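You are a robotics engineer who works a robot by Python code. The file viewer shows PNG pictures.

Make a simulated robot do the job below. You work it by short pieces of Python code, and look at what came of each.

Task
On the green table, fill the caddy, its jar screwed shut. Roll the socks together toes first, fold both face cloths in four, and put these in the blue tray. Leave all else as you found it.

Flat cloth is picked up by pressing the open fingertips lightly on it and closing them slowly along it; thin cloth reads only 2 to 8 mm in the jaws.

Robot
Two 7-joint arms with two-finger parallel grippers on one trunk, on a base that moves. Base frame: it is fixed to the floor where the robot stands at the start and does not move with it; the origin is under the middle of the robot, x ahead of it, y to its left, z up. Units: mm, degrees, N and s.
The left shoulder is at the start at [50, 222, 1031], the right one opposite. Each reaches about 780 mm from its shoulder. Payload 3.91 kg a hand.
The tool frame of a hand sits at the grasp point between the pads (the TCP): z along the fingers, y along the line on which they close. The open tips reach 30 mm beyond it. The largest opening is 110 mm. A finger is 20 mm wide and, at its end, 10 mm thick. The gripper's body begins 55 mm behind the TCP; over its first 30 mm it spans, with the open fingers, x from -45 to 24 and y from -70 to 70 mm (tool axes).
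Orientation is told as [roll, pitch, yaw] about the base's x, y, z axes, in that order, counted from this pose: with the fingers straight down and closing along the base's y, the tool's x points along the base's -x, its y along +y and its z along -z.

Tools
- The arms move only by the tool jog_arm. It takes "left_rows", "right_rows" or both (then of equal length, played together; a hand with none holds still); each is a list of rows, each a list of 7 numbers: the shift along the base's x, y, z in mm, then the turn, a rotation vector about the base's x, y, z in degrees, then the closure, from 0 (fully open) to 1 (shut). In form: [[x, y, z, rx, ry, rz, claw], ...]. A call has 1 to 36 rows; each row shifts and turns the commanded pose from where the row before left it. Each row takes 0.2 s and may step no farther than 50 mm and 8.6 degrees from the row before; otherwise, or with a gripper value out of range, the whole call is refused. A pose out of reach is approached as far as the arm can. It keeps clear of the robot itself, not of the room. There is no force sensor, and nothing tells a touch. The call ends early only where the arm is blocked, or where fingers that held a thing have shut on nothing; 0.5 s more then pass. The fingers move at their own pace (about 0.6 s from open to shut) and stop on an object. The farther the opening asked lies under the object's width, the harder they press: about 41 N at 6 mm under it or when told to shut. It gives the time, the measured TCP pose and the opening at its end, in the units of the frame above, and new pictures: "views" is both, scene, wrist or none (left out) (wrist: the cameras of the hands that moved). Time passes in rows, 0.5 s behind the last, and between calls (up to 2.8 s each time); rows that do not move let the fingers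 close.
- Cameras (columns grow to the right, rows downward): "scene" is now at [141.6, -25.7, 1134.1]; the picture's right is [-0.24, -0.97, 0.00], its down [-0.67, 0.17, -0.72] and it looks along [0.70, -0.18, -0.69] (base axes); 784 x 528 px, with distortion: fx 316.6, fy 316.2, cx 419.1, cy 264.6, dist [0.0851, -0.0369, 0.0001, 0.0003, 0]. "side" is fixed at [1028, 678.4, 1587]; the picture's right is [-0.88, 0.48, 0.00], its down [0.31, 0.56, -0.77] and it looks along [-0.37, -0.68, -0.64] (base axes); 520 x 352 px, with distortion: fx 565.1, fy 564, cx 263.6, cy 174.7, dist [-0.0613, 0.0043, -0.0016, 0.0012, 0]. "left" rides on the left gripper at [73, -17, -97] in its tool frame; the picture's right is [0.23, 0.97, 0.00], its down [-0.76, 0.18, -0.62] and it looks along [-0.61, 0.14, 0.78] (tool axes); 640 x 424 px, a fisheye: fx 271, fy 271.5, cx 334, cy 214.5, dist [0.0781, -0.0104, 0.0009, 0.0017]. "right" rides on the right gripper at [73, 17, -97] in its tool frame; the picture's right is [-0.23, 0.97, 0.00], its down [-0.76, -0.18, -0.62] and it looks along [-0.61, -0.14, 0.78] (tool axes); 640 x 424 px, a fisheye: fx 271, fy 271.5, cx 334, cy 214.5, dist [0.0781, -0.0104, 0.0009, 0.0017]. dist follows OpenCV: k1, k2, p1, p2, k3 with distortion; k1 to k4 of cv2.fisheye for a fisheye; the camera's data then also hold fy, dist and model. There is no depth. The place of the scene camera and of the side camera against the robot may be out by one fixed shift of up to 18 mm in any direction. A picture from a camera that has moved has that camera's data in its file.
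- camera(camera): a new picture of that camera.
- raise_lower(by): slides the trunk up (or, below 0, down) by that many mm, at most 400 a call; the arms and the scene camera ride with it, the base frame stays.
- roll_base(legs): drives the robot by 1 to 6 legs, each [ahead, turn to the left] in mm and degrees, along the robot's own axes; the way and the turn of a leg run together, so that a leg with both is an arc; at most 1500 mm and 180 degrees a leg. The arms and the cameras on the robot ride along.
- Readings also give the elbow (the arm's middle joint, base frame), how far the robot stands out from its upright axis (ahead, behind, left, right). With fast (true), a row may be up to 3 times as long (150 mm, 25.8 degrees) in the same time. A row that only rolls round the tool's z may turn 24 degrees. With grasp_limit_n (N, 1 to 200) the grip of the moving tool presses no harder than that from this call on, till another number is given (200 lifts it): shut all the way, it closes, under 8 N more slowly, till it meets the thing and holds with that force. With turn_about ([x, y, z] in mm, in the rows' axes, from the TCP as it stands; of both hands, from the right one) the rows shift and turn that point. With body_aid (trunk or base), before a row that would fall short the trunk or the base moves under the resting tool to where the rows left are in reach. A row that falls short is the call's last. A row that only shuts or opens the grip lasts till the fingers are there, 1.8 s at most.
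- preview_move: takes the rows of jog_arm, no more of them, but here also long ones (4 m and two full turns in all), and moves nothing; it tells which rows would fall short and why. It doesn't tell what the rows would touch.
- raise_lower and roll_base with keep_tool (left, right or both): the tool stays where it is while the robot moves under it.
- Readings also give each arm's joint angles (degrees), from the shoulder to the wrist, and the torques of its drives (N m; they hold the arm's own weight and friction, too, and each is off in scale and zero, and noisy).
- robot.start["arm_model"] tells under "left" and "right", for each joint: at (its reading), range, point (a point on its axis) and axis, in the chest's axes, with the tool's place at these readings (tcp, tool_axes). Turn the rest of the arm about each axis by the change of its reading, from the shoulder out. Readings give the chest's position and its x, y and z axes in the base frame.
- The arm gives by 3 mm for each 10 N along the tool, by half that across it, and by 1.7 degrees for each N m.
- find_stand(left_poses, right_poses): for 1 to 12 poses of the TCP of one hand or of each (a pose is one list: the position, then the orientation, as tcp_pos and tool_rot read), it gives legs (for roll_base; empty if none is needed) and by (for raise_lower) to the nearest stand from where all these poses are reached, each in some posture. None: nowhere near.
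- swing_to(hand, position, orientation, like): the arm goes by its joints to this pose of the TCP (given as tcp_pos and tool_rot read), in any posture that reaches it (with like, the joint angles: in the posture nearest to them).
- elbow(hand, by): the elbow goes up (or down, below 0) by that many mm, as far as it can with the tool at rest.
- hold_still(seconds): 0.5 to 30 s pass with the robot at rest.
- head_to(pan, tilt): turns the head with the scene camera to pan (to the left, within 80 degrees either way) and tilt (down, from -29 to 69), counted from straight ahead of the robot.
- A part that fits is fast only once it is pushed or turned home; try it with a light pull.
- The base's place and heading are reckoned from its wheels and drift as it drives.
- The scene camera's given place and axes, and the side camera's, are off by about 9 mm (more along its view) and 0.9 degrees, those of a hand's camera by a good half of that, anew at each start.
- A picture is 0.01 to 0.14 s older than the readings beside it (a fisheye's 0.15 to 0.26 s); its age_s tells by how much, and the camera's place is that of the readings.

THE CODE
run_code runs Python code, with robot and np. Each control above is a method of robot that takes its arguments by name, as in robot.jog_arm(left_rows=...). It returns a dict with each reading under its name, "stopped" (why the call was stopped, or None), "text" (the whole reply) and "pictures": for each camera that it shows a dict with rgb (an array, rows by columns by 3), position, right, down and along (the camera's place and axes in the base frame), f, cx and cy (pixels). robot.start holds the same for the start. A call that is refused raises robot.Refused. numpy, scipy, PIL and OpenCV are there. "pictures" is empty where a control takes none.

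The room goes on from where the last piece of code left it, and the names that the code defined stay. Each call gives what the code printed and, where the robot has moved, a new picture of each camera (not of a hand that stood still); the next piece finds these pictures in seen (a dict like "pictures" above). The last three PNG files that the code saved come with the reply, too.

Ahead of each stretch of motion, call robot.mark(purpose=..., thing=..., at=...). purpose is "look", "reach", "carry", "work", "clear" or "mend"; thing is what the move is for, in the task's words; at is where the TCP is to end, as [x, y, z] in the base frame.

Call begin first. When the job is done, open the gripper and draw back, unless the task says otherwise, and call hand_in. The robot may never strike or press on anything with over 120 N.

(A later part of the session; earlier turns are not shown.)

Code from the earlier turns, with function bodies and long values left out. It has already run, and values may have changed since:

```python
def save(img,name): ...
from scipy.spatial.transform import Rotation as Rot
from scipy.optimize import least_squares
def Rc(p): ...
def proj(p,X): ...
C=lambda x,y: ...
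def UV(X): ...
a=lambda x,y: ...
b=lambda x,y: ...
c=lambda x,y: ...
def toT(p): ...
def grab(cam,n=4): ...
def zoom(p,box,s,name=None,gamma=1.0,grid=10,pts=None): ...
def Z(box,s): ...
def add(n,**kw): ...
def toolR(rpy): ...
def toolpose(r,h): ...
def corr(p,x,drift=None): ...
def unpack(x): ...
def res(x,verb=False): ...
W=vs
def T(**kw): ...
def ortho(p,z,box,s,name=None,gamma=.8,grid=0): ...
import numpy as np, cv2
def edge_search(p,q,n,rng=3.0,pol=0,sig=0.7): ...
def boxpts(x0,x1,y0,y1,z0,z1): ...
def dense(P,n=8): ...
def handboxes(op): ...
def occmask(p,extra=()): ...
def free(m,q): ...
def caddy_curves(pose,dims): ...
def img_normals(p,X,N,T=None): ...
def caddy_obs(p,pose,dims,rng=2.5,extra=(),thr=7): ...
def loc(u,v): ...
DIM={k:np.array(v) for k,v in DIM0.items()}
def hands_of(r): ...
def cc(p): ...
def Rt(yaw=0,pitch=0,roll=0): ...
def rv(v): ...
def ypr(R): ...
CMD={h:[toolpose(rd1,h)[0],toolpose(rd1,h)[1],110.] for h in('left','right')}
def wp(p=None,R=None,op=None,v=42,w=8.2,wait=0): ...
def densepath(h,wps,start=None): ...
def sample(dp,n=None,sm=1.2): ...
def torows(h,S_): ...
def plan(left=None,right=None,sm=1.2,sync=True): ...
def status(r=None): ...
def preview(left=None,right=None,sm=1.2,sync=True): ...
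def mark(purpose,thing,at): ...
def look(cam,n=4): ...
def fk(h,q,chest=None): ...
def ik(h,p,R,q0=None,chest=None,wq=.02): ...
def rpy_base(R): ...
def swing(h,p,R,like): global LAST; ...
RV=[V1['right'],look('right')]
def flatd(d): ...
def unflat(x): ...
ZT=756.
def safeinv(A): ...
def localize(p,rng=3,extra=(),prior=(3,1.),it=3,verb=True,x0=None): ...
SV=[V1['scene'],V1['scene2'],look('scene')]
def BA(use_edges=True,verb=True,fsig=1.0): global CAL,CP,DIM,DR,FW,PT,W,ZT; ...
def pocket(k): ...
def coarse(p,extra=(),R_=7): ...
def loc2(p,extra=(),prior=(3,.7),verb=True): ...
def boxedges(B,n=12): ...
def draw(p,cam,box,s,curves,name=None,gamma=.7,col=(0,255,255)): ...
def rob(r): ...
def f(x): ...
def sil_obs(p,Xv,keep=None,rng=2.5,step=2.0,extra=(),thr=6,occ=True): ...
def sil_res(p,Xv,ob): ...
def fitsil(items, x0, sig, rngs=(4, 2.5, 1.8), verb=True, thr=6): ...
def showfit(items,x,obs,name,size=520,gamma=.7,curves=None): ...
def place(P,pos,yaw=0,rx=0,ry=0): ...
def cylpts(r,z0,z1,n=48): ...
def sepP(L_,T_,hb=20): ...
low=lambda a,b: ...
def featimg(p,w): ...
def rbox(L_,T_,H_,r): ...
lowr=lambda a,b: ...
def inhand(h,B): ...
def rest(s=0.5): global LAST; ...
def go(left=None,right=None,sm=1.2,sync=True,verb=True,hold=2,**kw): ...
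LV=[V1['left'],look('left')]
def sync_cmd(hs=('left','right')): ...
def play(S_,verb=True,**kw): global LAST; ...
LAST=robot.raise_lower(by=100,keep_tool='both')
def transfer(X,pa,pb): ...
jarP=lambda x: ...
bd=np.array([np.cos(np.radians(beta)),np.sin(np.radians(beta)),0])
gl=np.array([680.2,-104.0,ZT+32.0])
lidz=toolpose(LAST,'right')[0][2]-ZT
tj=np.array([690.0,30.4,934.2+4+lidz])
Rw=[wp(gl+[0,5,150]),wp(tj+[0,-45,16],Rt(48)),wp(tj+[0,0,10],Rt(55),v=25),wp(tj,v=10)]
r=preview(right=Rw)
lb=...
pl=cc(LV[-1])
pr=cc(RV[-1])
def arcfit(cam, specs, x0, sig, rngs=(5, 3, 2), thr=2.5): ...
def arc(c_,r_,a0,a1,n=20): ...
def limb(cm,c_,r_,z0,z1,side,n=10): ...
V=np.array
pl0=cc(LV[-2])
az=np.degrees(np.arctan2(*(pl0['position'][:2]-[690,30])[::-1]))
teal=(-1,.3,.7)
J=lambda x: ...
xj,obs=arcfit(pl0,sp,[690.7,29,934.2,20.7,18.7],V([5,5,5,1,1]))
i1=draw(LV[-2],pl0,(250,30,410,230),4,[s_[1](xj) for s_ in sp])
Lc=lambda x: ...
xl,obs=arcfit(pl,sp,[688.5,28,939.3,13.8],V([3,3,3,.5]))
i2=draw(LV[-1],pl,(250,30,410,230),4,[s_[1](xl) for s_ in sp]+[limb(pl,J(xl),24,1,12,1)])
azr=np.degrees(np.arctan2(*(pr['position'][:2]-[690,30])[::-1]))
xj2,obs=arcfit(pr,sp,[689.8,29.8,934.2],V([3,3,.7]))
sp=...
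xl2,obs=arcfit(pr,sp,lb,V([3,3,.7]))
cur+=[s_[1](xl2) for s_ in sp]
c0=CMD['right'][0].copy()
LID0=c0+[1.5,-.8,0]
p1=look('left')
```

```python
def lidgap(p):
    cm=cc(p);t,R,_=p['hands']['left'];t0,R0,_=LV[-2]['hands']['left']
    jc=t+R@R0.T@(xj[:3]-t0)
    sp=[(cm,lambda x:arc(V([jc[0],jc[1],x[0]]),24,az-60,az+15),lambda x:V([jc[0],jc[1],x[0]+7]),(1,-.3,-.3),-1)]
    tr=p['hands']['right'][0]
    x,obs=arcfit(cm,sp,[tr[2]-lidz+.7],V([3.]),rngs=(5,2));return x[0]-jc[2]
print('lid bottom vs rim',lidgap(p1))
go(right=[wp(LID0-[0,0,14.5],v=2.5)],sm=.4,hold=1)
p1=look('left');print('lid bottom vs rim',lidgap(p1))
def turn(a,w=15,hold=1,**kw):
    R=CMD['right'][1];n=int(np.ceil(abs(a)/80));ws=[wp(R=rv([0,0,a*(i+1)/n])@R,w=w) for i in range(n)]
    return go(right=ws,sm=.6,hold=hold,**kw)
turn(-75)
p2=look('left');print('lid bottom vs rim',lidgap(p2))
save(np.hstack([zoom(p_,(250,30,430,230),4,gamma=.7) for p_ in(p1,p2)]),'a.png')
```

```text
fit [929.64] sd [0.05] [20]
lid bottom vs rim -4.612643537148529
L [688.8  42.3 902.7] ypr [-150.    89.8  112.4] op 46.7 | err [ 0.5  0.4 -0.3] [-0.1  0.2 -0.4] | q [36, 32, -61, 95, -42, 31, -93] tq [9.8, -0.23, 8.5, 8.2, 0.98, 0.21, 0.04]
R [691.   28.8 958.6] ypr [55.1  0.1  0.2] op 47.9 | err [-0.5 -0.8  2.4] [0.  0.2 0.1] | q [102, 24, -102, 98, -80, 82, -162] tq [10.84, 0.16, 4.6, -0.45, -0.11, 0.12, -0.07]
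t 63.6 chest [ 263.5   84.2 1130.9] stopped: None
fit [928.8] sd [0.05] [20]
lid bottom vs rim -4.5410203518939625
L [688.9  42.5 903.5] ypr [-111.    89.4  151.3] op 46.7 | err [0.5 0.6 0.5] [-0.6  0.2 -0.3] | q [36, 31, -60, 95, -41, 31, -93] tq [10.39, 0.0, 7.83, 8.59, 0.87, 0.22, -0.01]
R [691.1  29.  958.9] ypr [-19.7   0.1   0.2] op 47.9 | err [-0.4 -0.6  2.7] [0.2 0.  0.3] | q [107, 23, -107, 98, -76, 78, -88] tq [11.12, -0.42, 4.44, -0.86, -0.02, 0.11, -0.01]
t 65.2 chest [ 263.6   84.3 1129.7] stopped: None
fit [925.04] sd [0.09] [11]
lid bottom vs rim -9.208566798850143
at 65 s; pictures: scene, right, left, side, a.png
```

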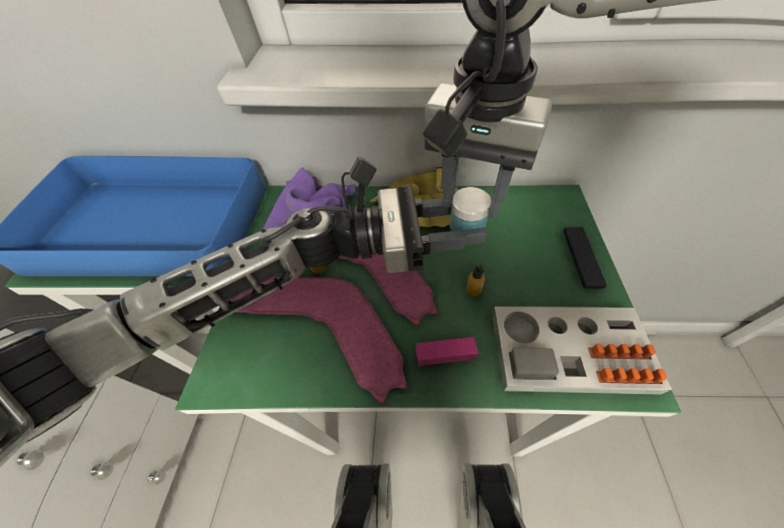

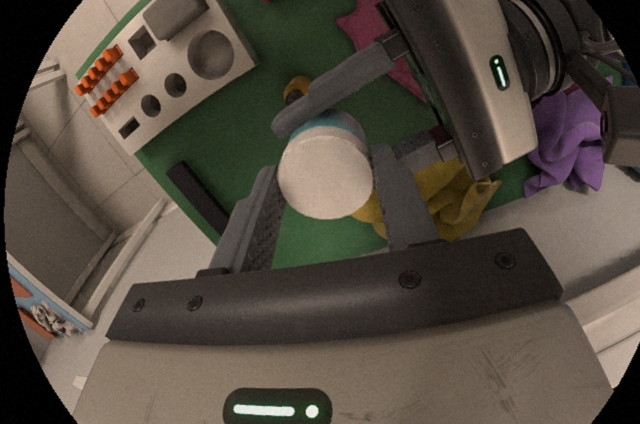

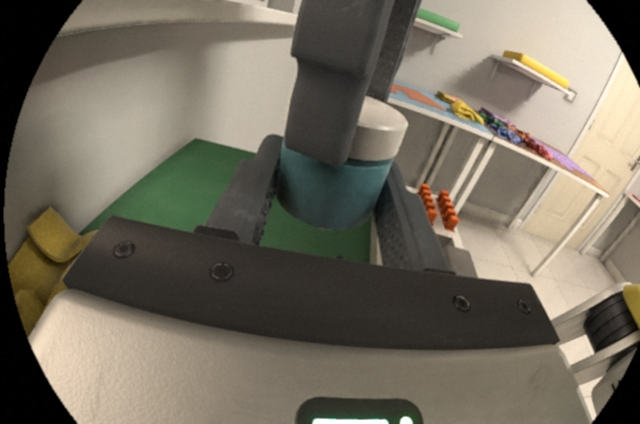

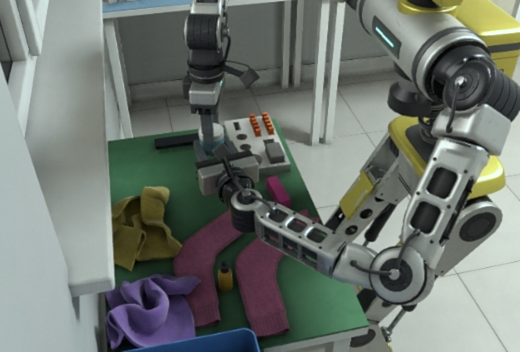

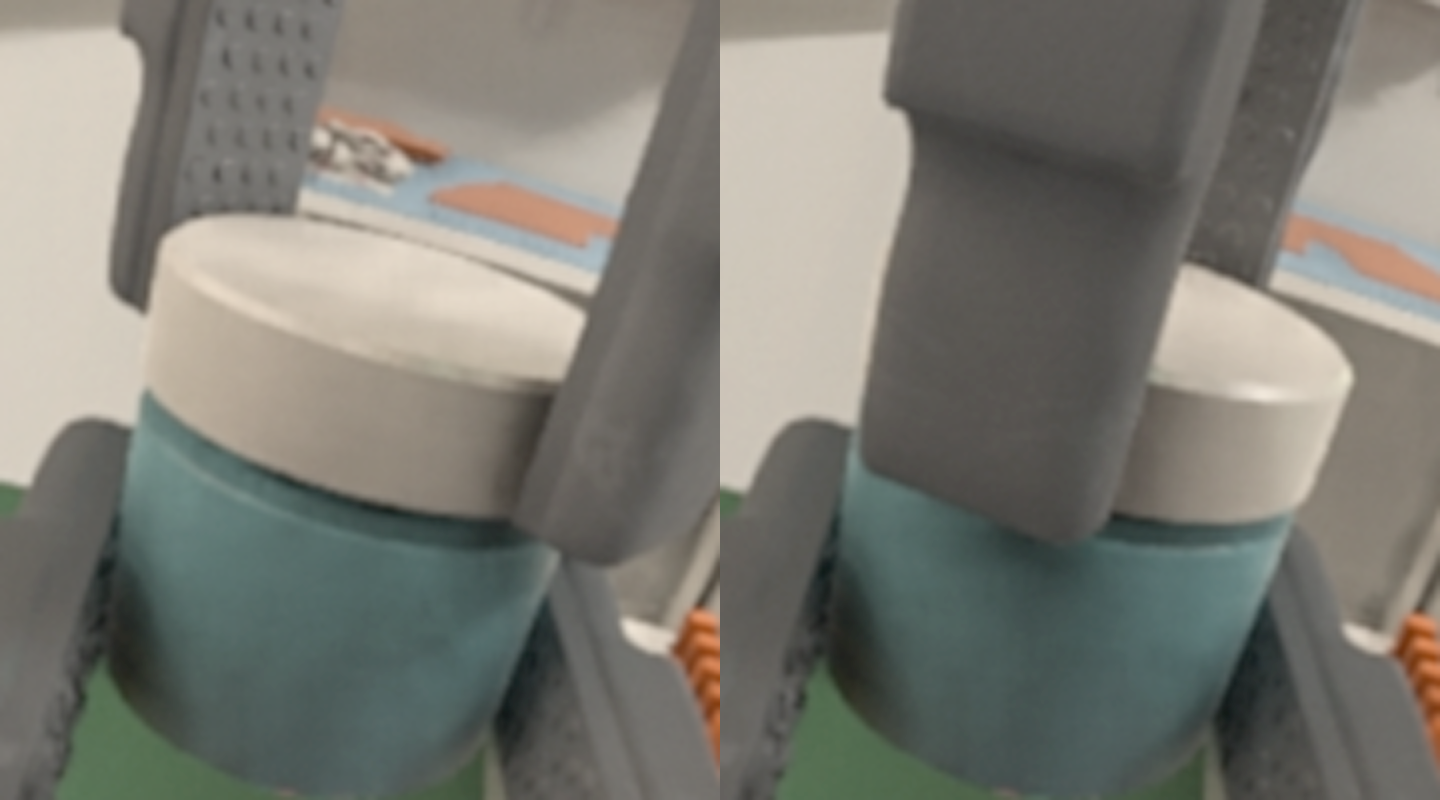

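```python
def rel():
    tl,Rl=toolpose(LAST,'left');tr,Rr_=toolpose(LAST,'right');return round(float(tr[2]-(tl+Rl@[0,0,12])[2]),2)
print(rel())
ims=[]
for a_ in(-120,-65,-65):
    turn(a_,hold=0);print('rel z',rel(),'tq7',LAST['right_joint torques'][6])
    ims.append(zoom(look('left',2),(250,60,430,230),3,gamma=.7))
    if abs(LAST['right_joint torques'][6])>.3: break
save(np.hstack(ims),'a.png')
```

```text
55.29
L [688.7  42.3 903.4] ypr [ -68.    89.6 -165.6] op 46.7 | err [0.4 0.5 0.4] [-0.4 -0.2 -0.4] | q [36, 32, -61, 95, -42, 31, -93] tq [9.9, 0.06, 7.59, 8.27, 0.91, 0.14, 0.26]
R [690.4  28.6 957.6] ypr [-140.     0.    -0.3] op 47.9 | err [-1.1 -1.   1.4] [ 0.2  0.2 -0. ] | q [114, 20, -117, 99, -68, 70, 30] tq [11.22, 0.52, 4.5, -1.04, -0.1, -0.23, -0.02]
t 67.3 chest [ 263.5   84.2 1129.8] stopped: None
rel z 54.12 tq7 -0.02
L [688.8  42.5 903.7] ypr [-110.6   89.3  151.8] op 46.7 | err [0.4 0.6 0.7] [-0.7  0.2 -0.4] | q [36, 31, -60, 95, -41, 31, -93] tq [8.99, 0.06, 7.45, 7.59, 0.74, 0.4, -0.21]
R [690.6  29.  957.4] ypr [155.1  -0.2  -0.3] op 47.9 | err [-0.9 -0.6  1.2] [0.4 0.1 0.1] | q [120, 16, -125, 99, -62, 63, 91] tq [10.44, 0.18, 3.92, -1.95, -0.05, 0.01, -0.02]
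t 68.6 chest [ 263.5   84.2 1130.5] stopped: None
rel z 53.57 tq7 -0.02
L [688.8  42.5 904. ] ypr [-116.1   89.5  146.3] op 46.7 | err [0.4 0.6 1. ] [-0.4  0.2 -0.4] | q [36, 32, -61, 95, -41, 31, -93] tq [9.17, 0.98, 6.61, 6.92, 0.39, 0.09, -0.04]
R [690.5  29.3 957. ] ypr [90.1  0.3 -0.2] op 47.9 | err [-1.  -0.3  0.8] [-0.3 -0.2  0.1] | q [126, 12, -132, 99, -54, 58, 153] tq [11.06, 0.89, 3.78, -2.63, 0.02, 0.13, -0.1]
t 70.0 chest [ 263.5   84.3 1130.1] stopped: None
rel z 52.91 tq7 -0.1
at 70 s; pictures: scene, right, left, side, a.png
```

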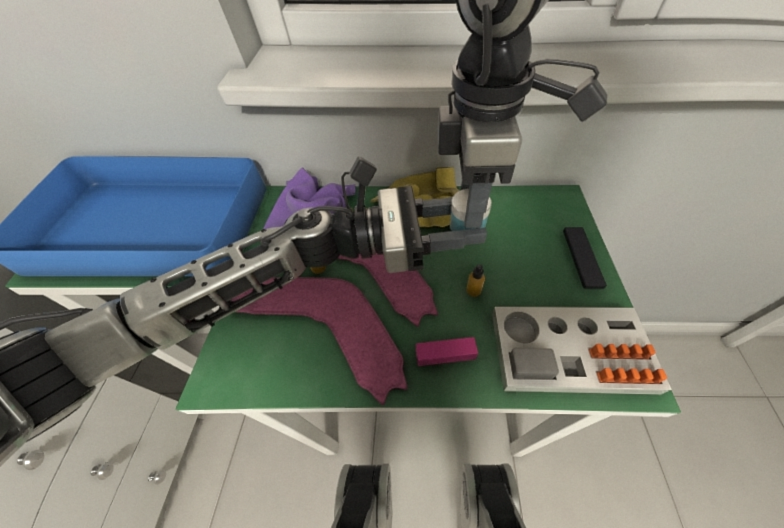

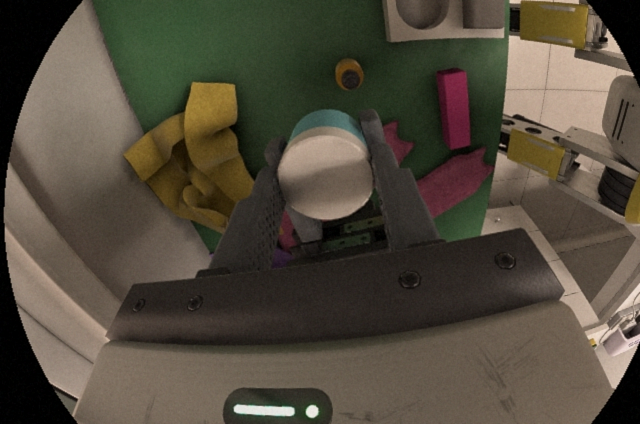

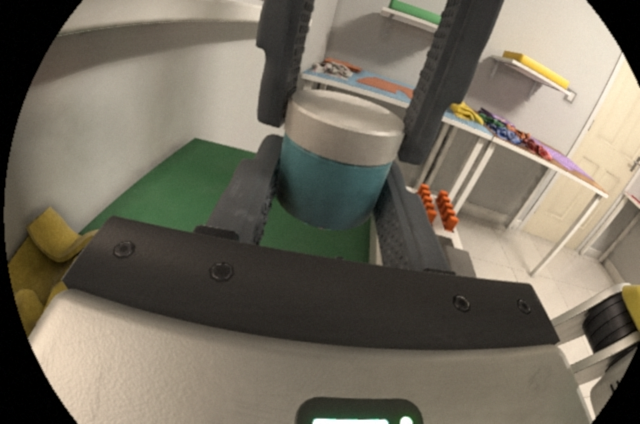

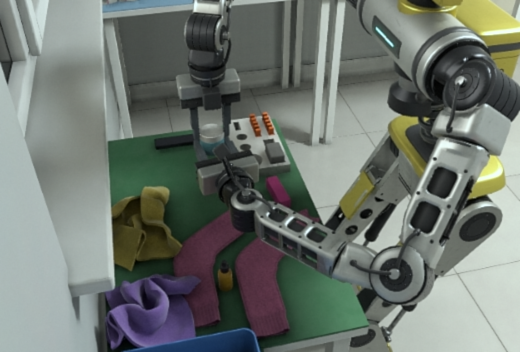

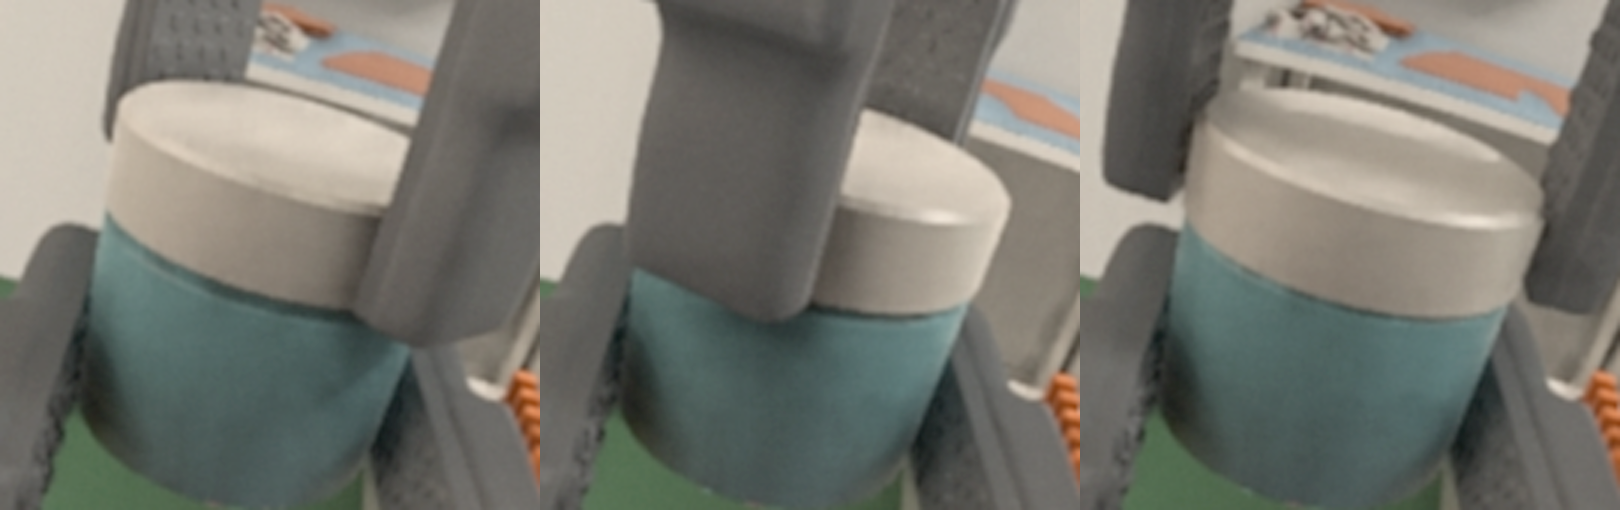

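```python
go(right=[wp(op=58)],sm=.01,hold=0,verb=False)
turn(260,w=23,hold=0,verb=False)
go(right=[wp(op=0)],sm=.01,hold=0,grasp_limit_n=41)
ims=[]
for k in range(7):
    turn(-30,w=15,hold=0,verb=False)
    t,R=toolpose(LAST,'right');e=Rot.from_matrix(R@CMD['right'][1].T).as_rotvec(degrees=True)[2]
    tl,Rl=toolpose(LAST,'left');el=Rot.from_matrix(Rl@CMD['left'][1].T).as_rotvec(degrees=True)[2]
    print(k,'rel z',rel(),'tq7',LAST['right_joint torques'][6],'yaw lag',e.round(2),'left yaw',el.round(2),LAST['left_joint torques'][4:])
    if abs(LAST['right_joint torques'][6])>.3: break
status()
zoom(look('left',2),(250,60,430,230),4,'a.png',gamma=.7);
```

```text
L [688.8  42.2 903.7] ypr [-151.4   89.8  111. ] op 46.7 | err [0.5 0.3 0.7] [-0.1  0.2 -0.4] | q [36, 32, -61, 95, -42, 30, -92] tq [9.04, 0.53, 7.17, 6.63, 0.62, 0.23, -0.05]
R [690.9  28.8 957.1] ypr [-9.8 -0.1  0. ] op 47.5 | err [-0.6 -0.8  0.9] [-0.  -0.1  0.2] | q [105, 23, -105, 99, -78, 79, -98] tq [11.71, 0.37, 5.47, -0.67, 0.01, 0.0, -0.05]
t 74.2 chest [ 263.5   84.2 1130.8] stopped: None
0 rel z 53.18 tq7 0.15 yaw lag 0.2 left yaw -0.7 [0.72, 0.05, 0.02]
1 rel z 52.98 tq7 1.04 yaw lag 1.9 left yaw -2.2 [0.71, -0.69, -0.06]
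L [688.7  42.3 904. ] ypr [-150.9   89.7  113.3] op 46.4 | err [0.4 0.5 1. ] [-0.2  0.3 -2.2] | q [37, 31, -61, 94, -41, 33, -93] tq [8.77, 1.01, 8.07, 6.89, 0.71, -0.69, -0.06]
R [690.8  28.7 957. ] ypr [-68.1   0.1  -0.1] op 48.3 | err [-0.7 -0.9  0.8] [0.1 0.1 1.9] | q [108, 22, -109, 98, -75, 76, -40] tq [11.46, 1.87, 4.9, -2.08, 0.22, -0.23, 1.04]
t 76.1 chest [ 263.7   84.2 1130.4] stopped: None
at 76 s; pictures: scene, right, left, side, a.png
```

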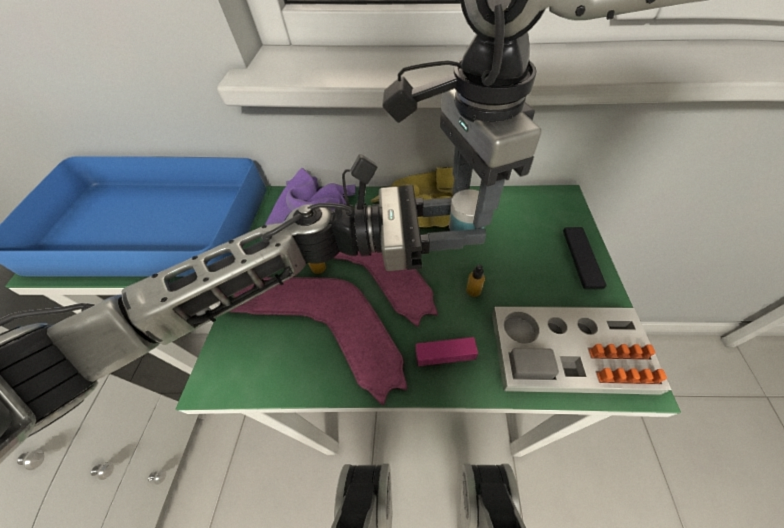

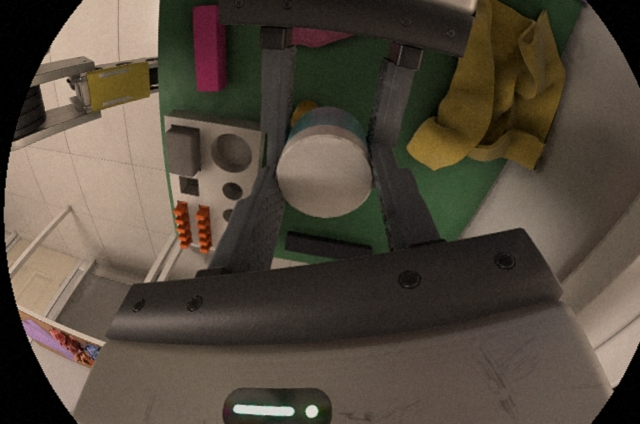

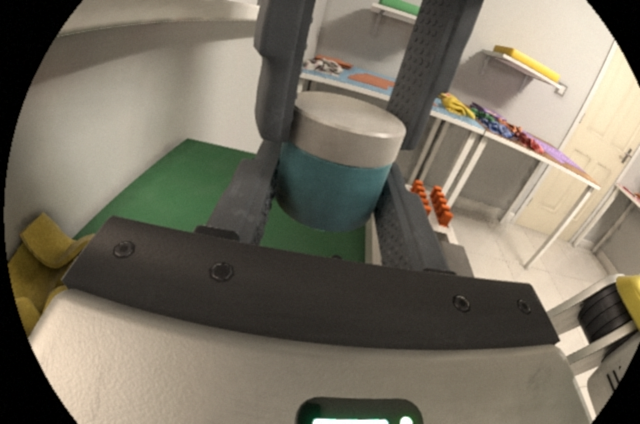

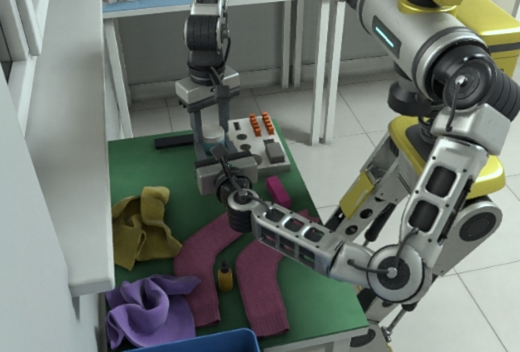

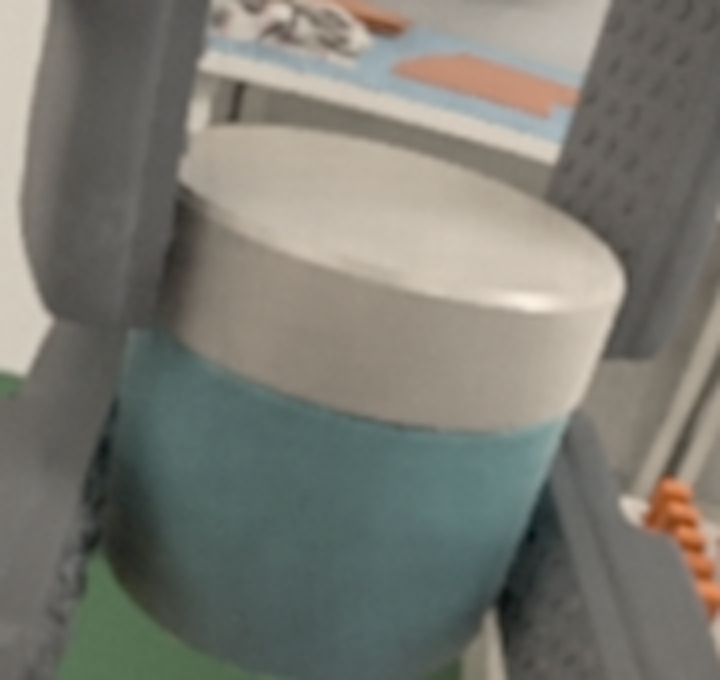

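```python
pa=look('left',3)
turn(-10,w=8,hold=1)
print('rel z',rel())
pb=look('left',3)
save(np.hstack([zoom(p_,(250,60,430,230),4,gamma=.7) for p_ in(pa,pb)]),'a.png')
```

```text
L [688.5  42.2 904. ] ypr [-149.2   89.7  114.3] op 46.4 | err [0.2 0.3 1. ] [-0.2  0.3 -1.5] | q [36, 31, -61, 94, -41, 32, -92] tq [8.9, 0.95, 7.92, 5.73, 0.75, -0.32, -0.13]
R [690.4  28.6 957. ] ypr [-78.7   0.2  -0.2] op 47.5 | err [-1.1 -1.   0.8] [0.2 0.2 1.3] | q [108, 22, -109, 99, -74, 76, -30] tq [12.42, 1.06, 5.03, -1.59, 0.11, -0.13, 0.7]
t 76.9 chest [ 263.5   84.2 1130.4] stopped: None
rel z 52.97
at 77 s; pictures: scene, right, side, a.png
```

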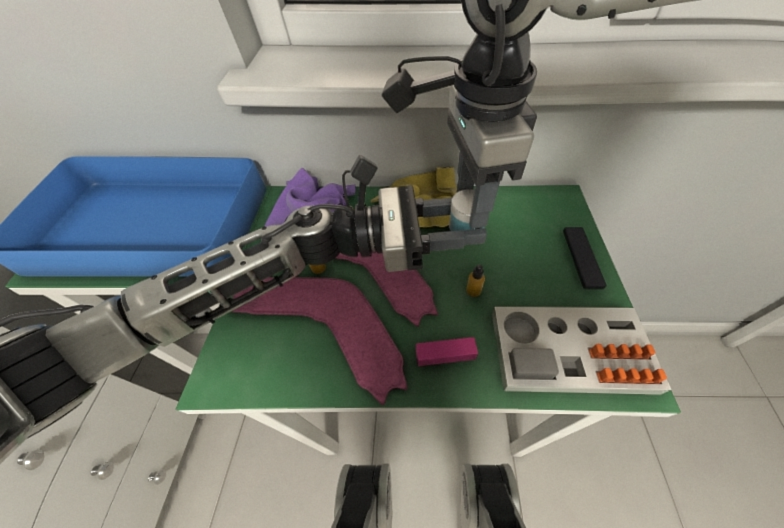

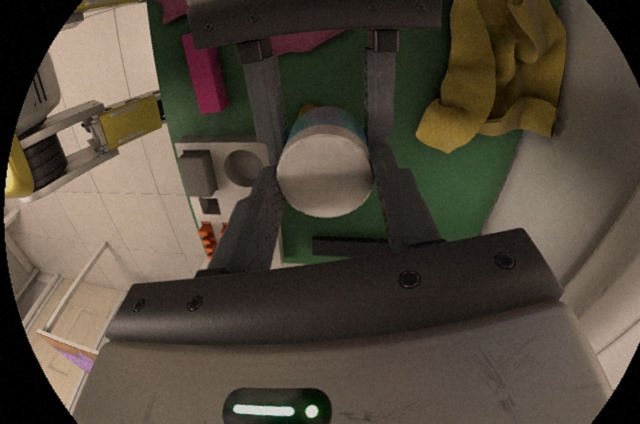

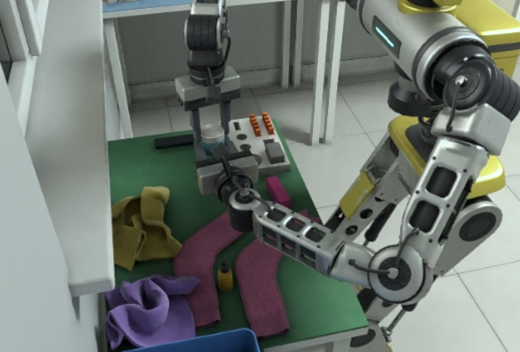

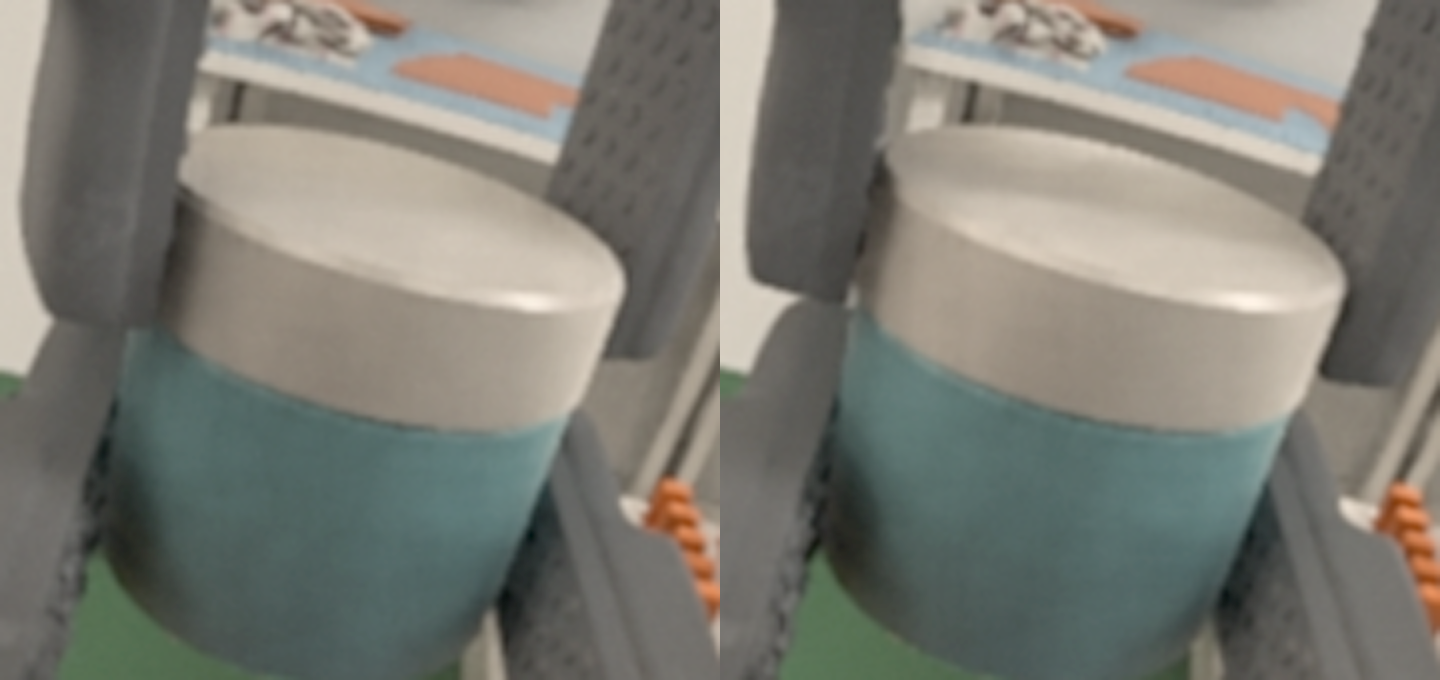

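```python
FEAT=(1,-.3,-.7)
botP=lambda x:place(np.vstack([cylpts(x[2]-1.5,0,x[3]+2,32),cylpts(x[2],1.5,x[3],32)]),[x[0],x[1],ZT])
lowc=lambda a,b: not((a//32)%2 and (b//32)%2)
it=[(p_,botP,lowc,()) for p_ in [W['S1'],W['L1'],W['R1'],W['D0']]]
x,obs=fitsil(it,[669.5,4.5,12,40],np.array([5,5,3,1]),rngs=(4,2.5,2),thr=3);B1=x
it2=[(p_,botP,lowc,()) for p_ in [W['S1'],W['L1'],W['R1'],W['D0'],cc(LV[1])]]
x,obs2=fitsil(it2,[716,270,12,40],np.array([5,5,3,1]),rngs=(4,2.5,2),thr=3);B2=x;showfit(it2,x,obs2,'a.png')
print(pocket('h1'),pocket('h2'),pocket('jar'),DIM['h1'],DIM['h2'],DIM['jar'])
for pit in(0,15):
    for z in(850,818):
        q,e=ik('left',V([596,-104.5,z]),Rt(90,pit),q0=[80,-12,-103,85,-100,80,15]);print(pit,z,q.round(0),round(e,1))
```

```text
fit [669.08   4.83  11.94  40.  ] 
 sd [0.15 0.14 0.11 1.  ] [(29, 0.35), (28, 0.49), (25, 0.4), (28, 0.88)]
fit [716.78 271.4   12.04  40.  ] 
 sd [0.13 0.13 0.1  1.  ] [(34, 0.31), (21, 0.29), (27, 1.09), (26, 0.9), (33, 0.47)]
[ 595.75 -104.77  783.65] [ 595.35 -146.59  783.65] [592.98 -52.92 783.65] [27.76 15.74 13.28] [ 27.67 -26.08  13.32] [24.61 67.57 24.63]
0 850 [  77.  -21.  -95.   68. -101.   85.    0.] 0.0
0 818 [  68.  -21.  -92.   66. -111.   87.   -3.] 0.3
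15 850 [  78.  -11.  -97.   82. -102.   68.    4.] 0.0
15 818 [  75.  -12. -100.   79. -104.   65.    3.] 0.0
at 77 s; pictures: a.png
```

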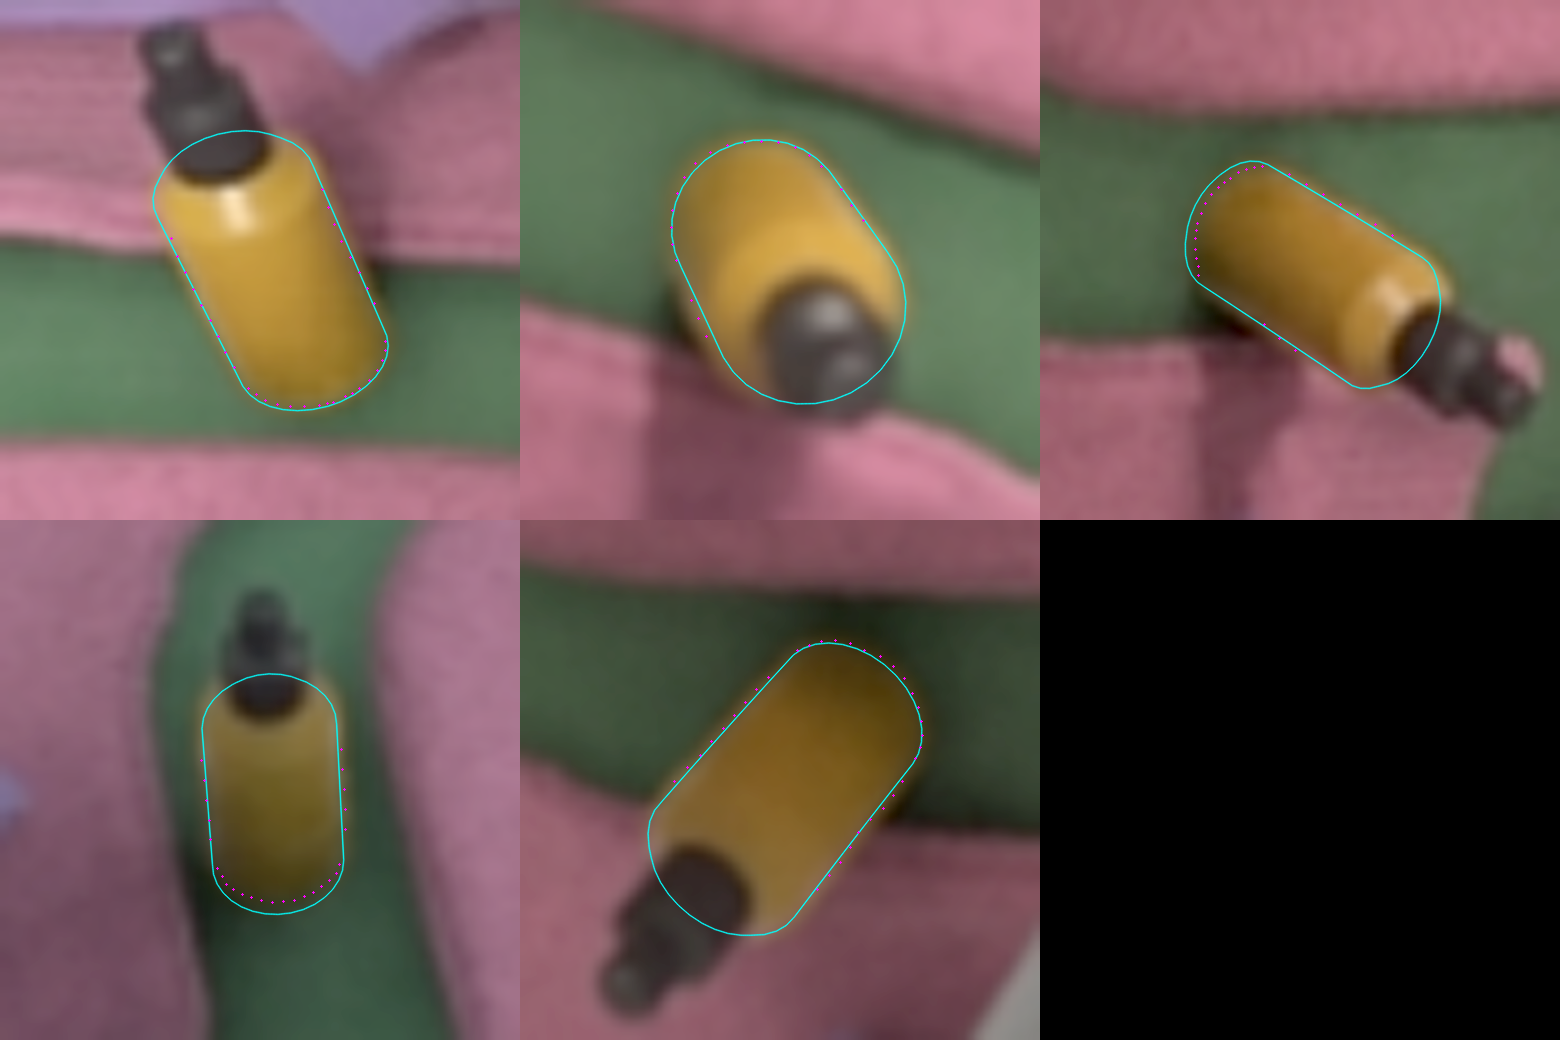

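```python
mark('carry','jar',pocket('jar')+[0,0,45])
go(left=[wp(op=68)],sm=.01,hold=0)
RB=Rt(90,15);gb=V([B2[0],B2[1],ZT+33])-23*RB[:,2]
l0_=CMD['left'][0].copy();c0=CMD['right'][0].copy();pk=pocket('jar');tg=pk+[.6,1.0,65.2+5]
Lw=[wp(l0_-60*bd+[0,0,3],v=30),wp([705,215,905],Rt(93,48),50),wp(gb+[0,0,70],RB,42),wp(gb+[0,0,50],v=20)]
Rw=[wp(wait=2),wp(tg+[20,15,55],Rt(-10),v=30),wp(tg+[0,0,18],Rt(0),v=25),wp(tg,v=12)]
r=preview(left=Lw+[wp(gb)],right=Rw+[wp(tg-[0,0,26])],sync=False)
if 'every row' in r['text']:
    go(left=Lw,right=Rw,sync=False)
    RV.append(look('right'));SV.append(look('scene'));LV.append(look('left'))
    seph=[boxpts(515,563,-216,-135,783,805),boxpts(519,555,-84,-28,783,805)]
    t,R,_=RV[-1]['hands']['right'];ex=[t+cylpts(25,18,67,16)@R.T]
    pr,x,ob=loc2(RV[-1],extra=ex+seph,prior=(2,.4));ps,_,_=loc2(SV[-1],extra=ex+seph,prior=(2,.1))
    c_=t+R@[0,0,65.2];print(c_,pk)
    cur=[arc(c_+[0,0,3],23.4,0,360,60),arc(c_+[0,0,45.3],24,0,360,60),arc(pk,24.63,0,360,60)]
    save(np.hstack([draw(RV[-1],pr,(250,60,410,230),5,cur),draw(SV[-1],ps,(485,280,565,365),10,cur)]),'a.png')
```

```text
L [688.9  42.1 904.2] ypr [-144.4   89.7  117.7] op 68.0 | err [0.5 0.2 1.2] [-0.2  0.2 -0.1] | q [36, 32, -61, 95, -42, 30, -92] tq [8.3, 1.24, 6.78, 6.65, 0.45, 0.07, 0.02]
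R [690.8  28.4 956.7] ypr [-80.1   0.2  -0.2] op 47.1 | err [-0.7 -1.2  0.5] [ 0.2  0.2 -0.1] | q [108, 22, -110, 99, -74, 76, -28] tq [12.59, 0.02, 5.53, -0.82, 0.02, 0.01, -0.11]
t 77.4 chest [ 263.5   84.2 1130.4] stopped: None
16 rows: every row is in reach
L [717.4 277.6 864.9] ypr [90.1 15.2  0.2] op 41.8 | err [0.6 0.3 0.9] [-0.2  0.2  0. ] | q [78, 51, -89, 98, -88, 72, -45] tq [10.05, 1.6, 8.72, 1.32, 0.22, -0.09, -0.04]
R [592.8 -53.  854.6] ypr [ 0.3  0.  -0.1] op 47.1 | err [-0.7 -1.1  0.7] [-0.1 -0.   0.3] | q [99, 40, -119, 126, -98, 67, -95] tq [9.43, 0.32, 4.7, 1.22, 0.08, 0.05, -0.04]
t 81.1 chest [ 263.5   84.2 1130.5] stopped: None
right n 237 rms 0.18 [ 0.23  1.29 -0.11  0.01 -0.14 -0.1 ]
scene n 19 rms 0.06 [ 0.29  0.01  0.49  0.01 -0.01  0.03]
[592.84 -53.13 789.4 ] [592.98 -52.92 783.65]
at 81 s; pictures: scene, right, left, side, a.png
```

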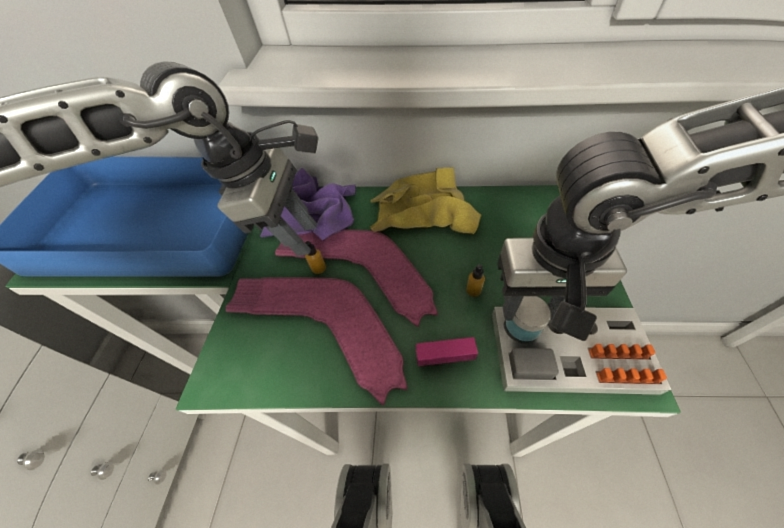

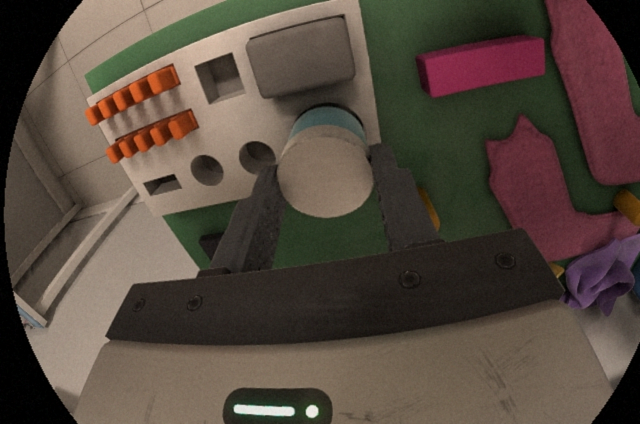

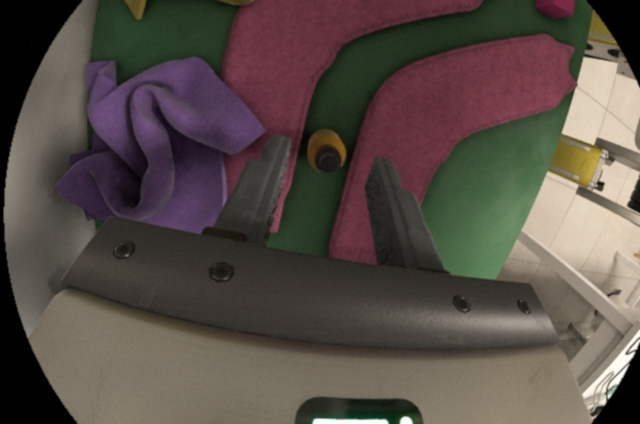

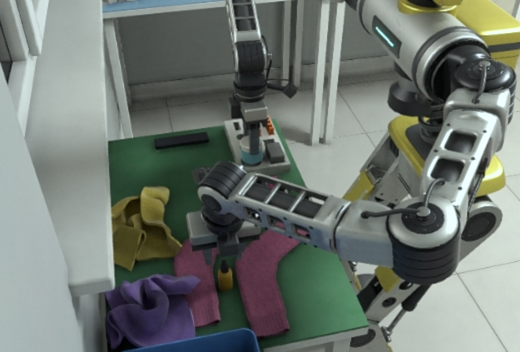

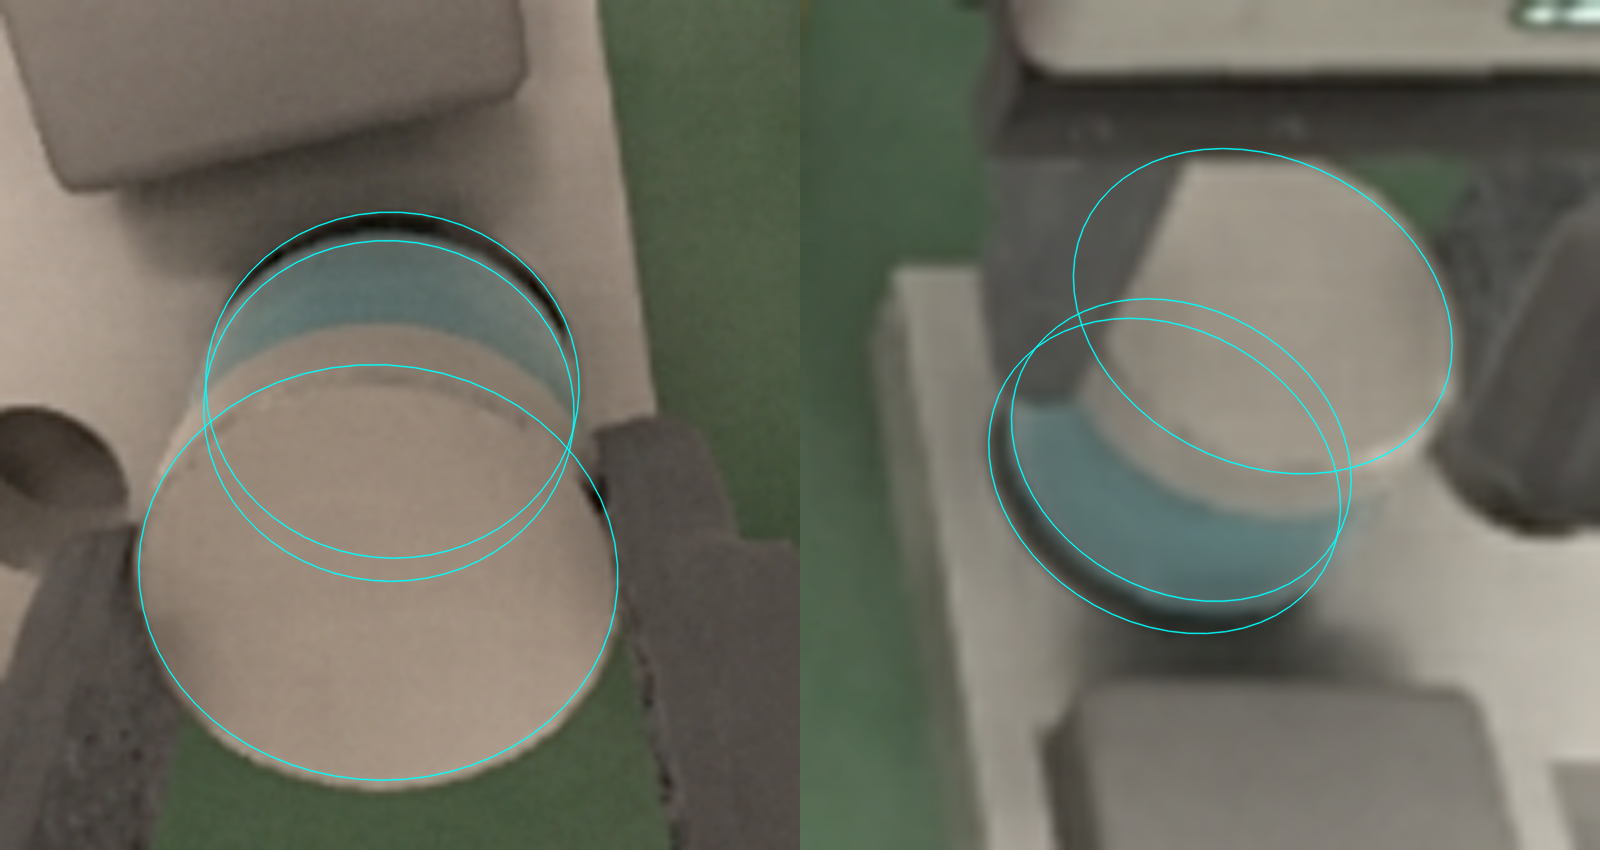

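```python
azr=np.degrees(np.arctan2(*(pr['position'][:2]-pk[:2])[::-1]));azs=np.degrees(np.arctan2(*(ps['position'][:2]-pk[:2])[::-1]))
TT=lambda x,P: place(P,x[:3],0,x[3],x[4])
cen=lambda x:V(x[:3])+[0,0,25]
sp=[(pr,lambda x:TT(x,arc(V([0,0,31.6]),24,azr-55,azr+55)),cen,(1,-.3,-.3),1),(pr,lambda x:TT(x,arc(V([0,0,45.3]),23.6,azr+110,azr+250)),cen,(.33,.33,.33),-1),
    (pr,lambda x:TT(x,arc(V([0,0,2.6]),22.7,azr-55,azr+55)),cen,(.2,.4,.4),-1),
    (ps,lambda x:TT(x,arc(V([0,0,2.6]),22.7,azs-55,azs+55)),cen,(.2,.4,.4),-1),(ps,lambda x:TT(x,arc(V([0,0,31.6]),24,azs-40,azs+55)),cen,(1,-.3,-.3),-1)]
sp[0]=(pr,sp[0][1],cen,(1,-.3,-.3),-1)
xx,obs=arcfit(pr,sp,[591.5,-53,789.4,0,2.5],V([3,3,.7,1,4]),rngs=(3,2,1.5))
cur=[s_[1](xx) for s_ in sp]
save(np.hstack([draw(RV[-1],pr,(250,60,410,230),5,cur[:3]),draw(SV[-1],ps,(485,280,565,365),10,cur[3:])]),'a.png')
FEAT=(1,-.3,-.7)
it=[(cc(LV[-1]),lambda x:botP(np.r_[x,12,40]),None,())]
x,obs=fitsil(it,B2[:2],np.array([5,5]),rngs=(4,2.5,2),thr=3);showfit(it,x,obs,'b.png')
```

```text
fit [589.87 -52.39 792.29   0.97   4.13] sd [0.16 0.19 0.28 0.36 0.25] [20, 20, 20, 20, 20]
fit [716.21 271.94] 
 sd [0.17 0.16] [(31, 1.01)]
at 81 s; pictures: a.png, b.png
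```

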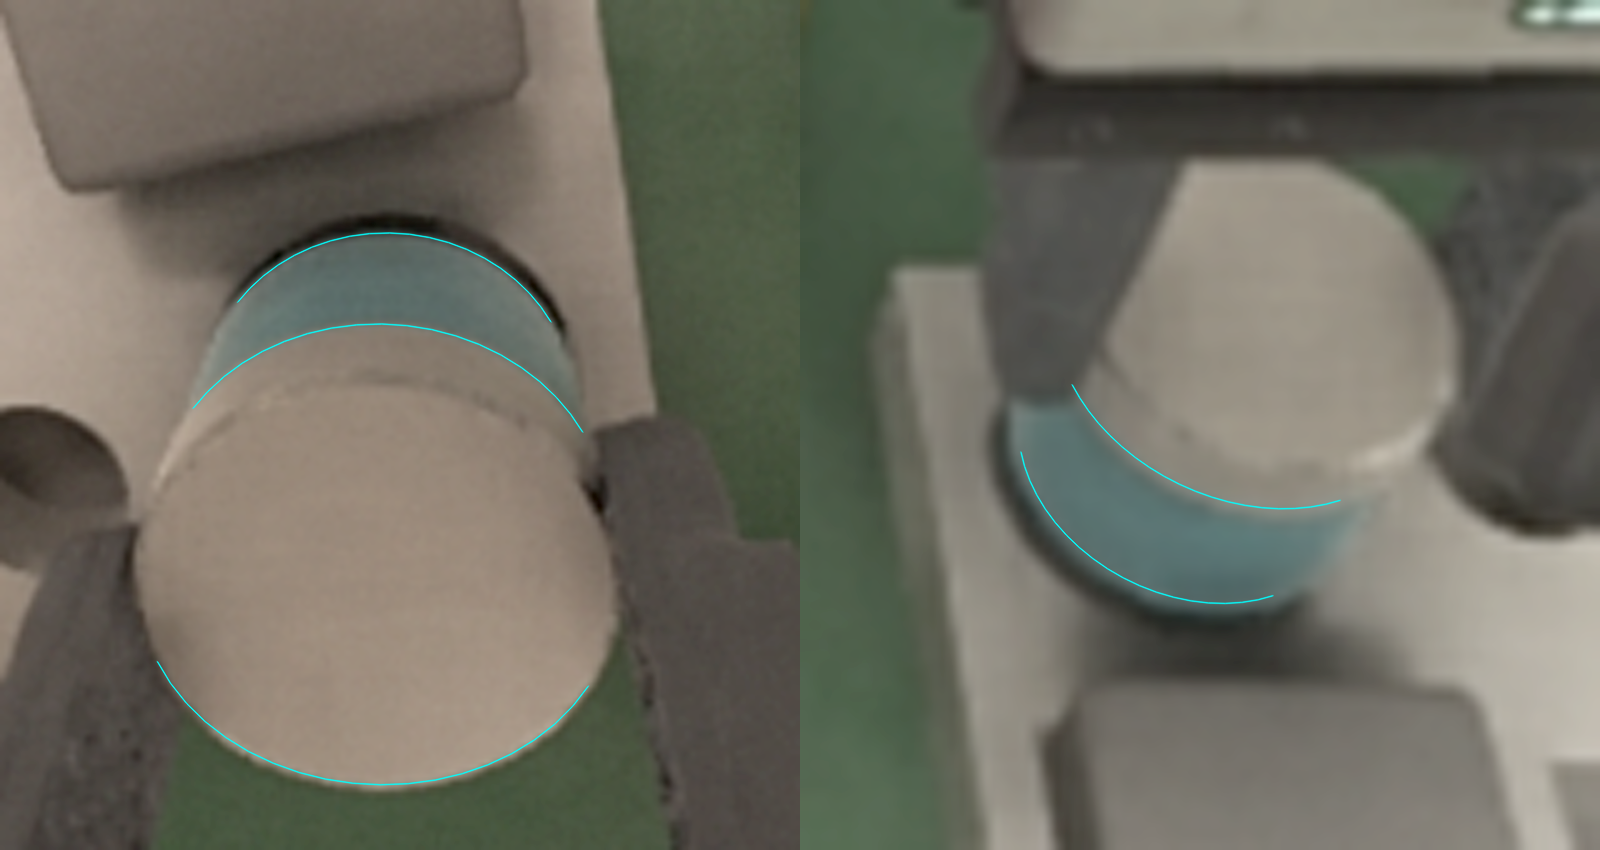

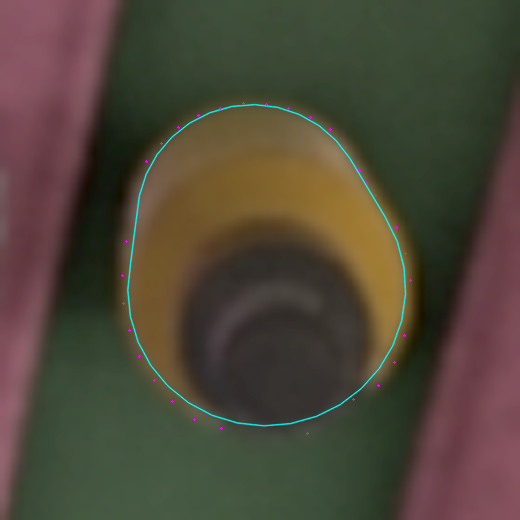

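```python
c0=CMD['right'][0].copy();Q=rv([0,-3.5,0]);piv=V([593.2,-53.2,830.])
c1=piv+Q@(c0-piv)+[0,-.3,0]
gb=V([715.9,271.4,ZT+32.3])-23*RB[:,2]
go(right=[wp(c1-[0,0,2],Q@CMD['right'][1],v=3,w=2),wp(c1-[0,0,10],v=4)],left=[wp(gb+[0,0,25],v=14),wp(gb,v=12)],sm=.8)
RV.append(look('right'));SV.append(look('scene'));LV.append(look('left'))
t,R,_=RV[-1]['hands']['right'];ex=[t+cylpts(26,18,67,16)@R.T]
pr,x,ob=loc2(RV[-1],extra=ex+seph,prior=(2,.4))
sp=[(pr,)+s_[1:] for s_ in sp[:3]]
xx,obs=arcfit(pr,sp,[593,-53,781,0,0],V([3,3,.7,1,4]),rngs=(3,2,1.5))
save(np.hstack([draw(RV[-1],pr,(250,60,410,230),5,[s_[1](xx) for s_ in sp]),zoom(SV[-1],(485,280,565,365),10,gamma=.7)]),'a.png')
```

```text
L [716.  277.2 814.1] ypr [90.1 15.2  0.2] op 41.8 | err [ 0.1 -0.1  0.8] [-0.2  0.2  0. ] | q [74, 49, -93, 95, -91, 65, -46] tq [10.01, 2.03, 8.32, 2.02, 0.17, -0.07, -0.02]
R [591.1 -53.  844.2] ypr [-0.1 -3.4 -0.1] op 47.1 | err [-1.1 -0.8  0.4] [-0.1  0.1 -0.1] | q [98, 40, -121, 128, -105, 66, -90] tq [9.12, -0.5, 4.54, 1.25, 0.0, 0.04, -0.08]
t 82.6 chest [ 263.5   84.2 1130.1] stopped: None
right n 232 rms 0.19 [ 0.21  1.37 -0.42  0.08 -0.18 -0.11]
fit [591.63 -52.65 782.42   0.6    0.39] sd [0.17 0.2  0.23 0.37 0.26] [20, 20, 20]
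at 83 s; pictures: scene, right, left, side, a.png
```

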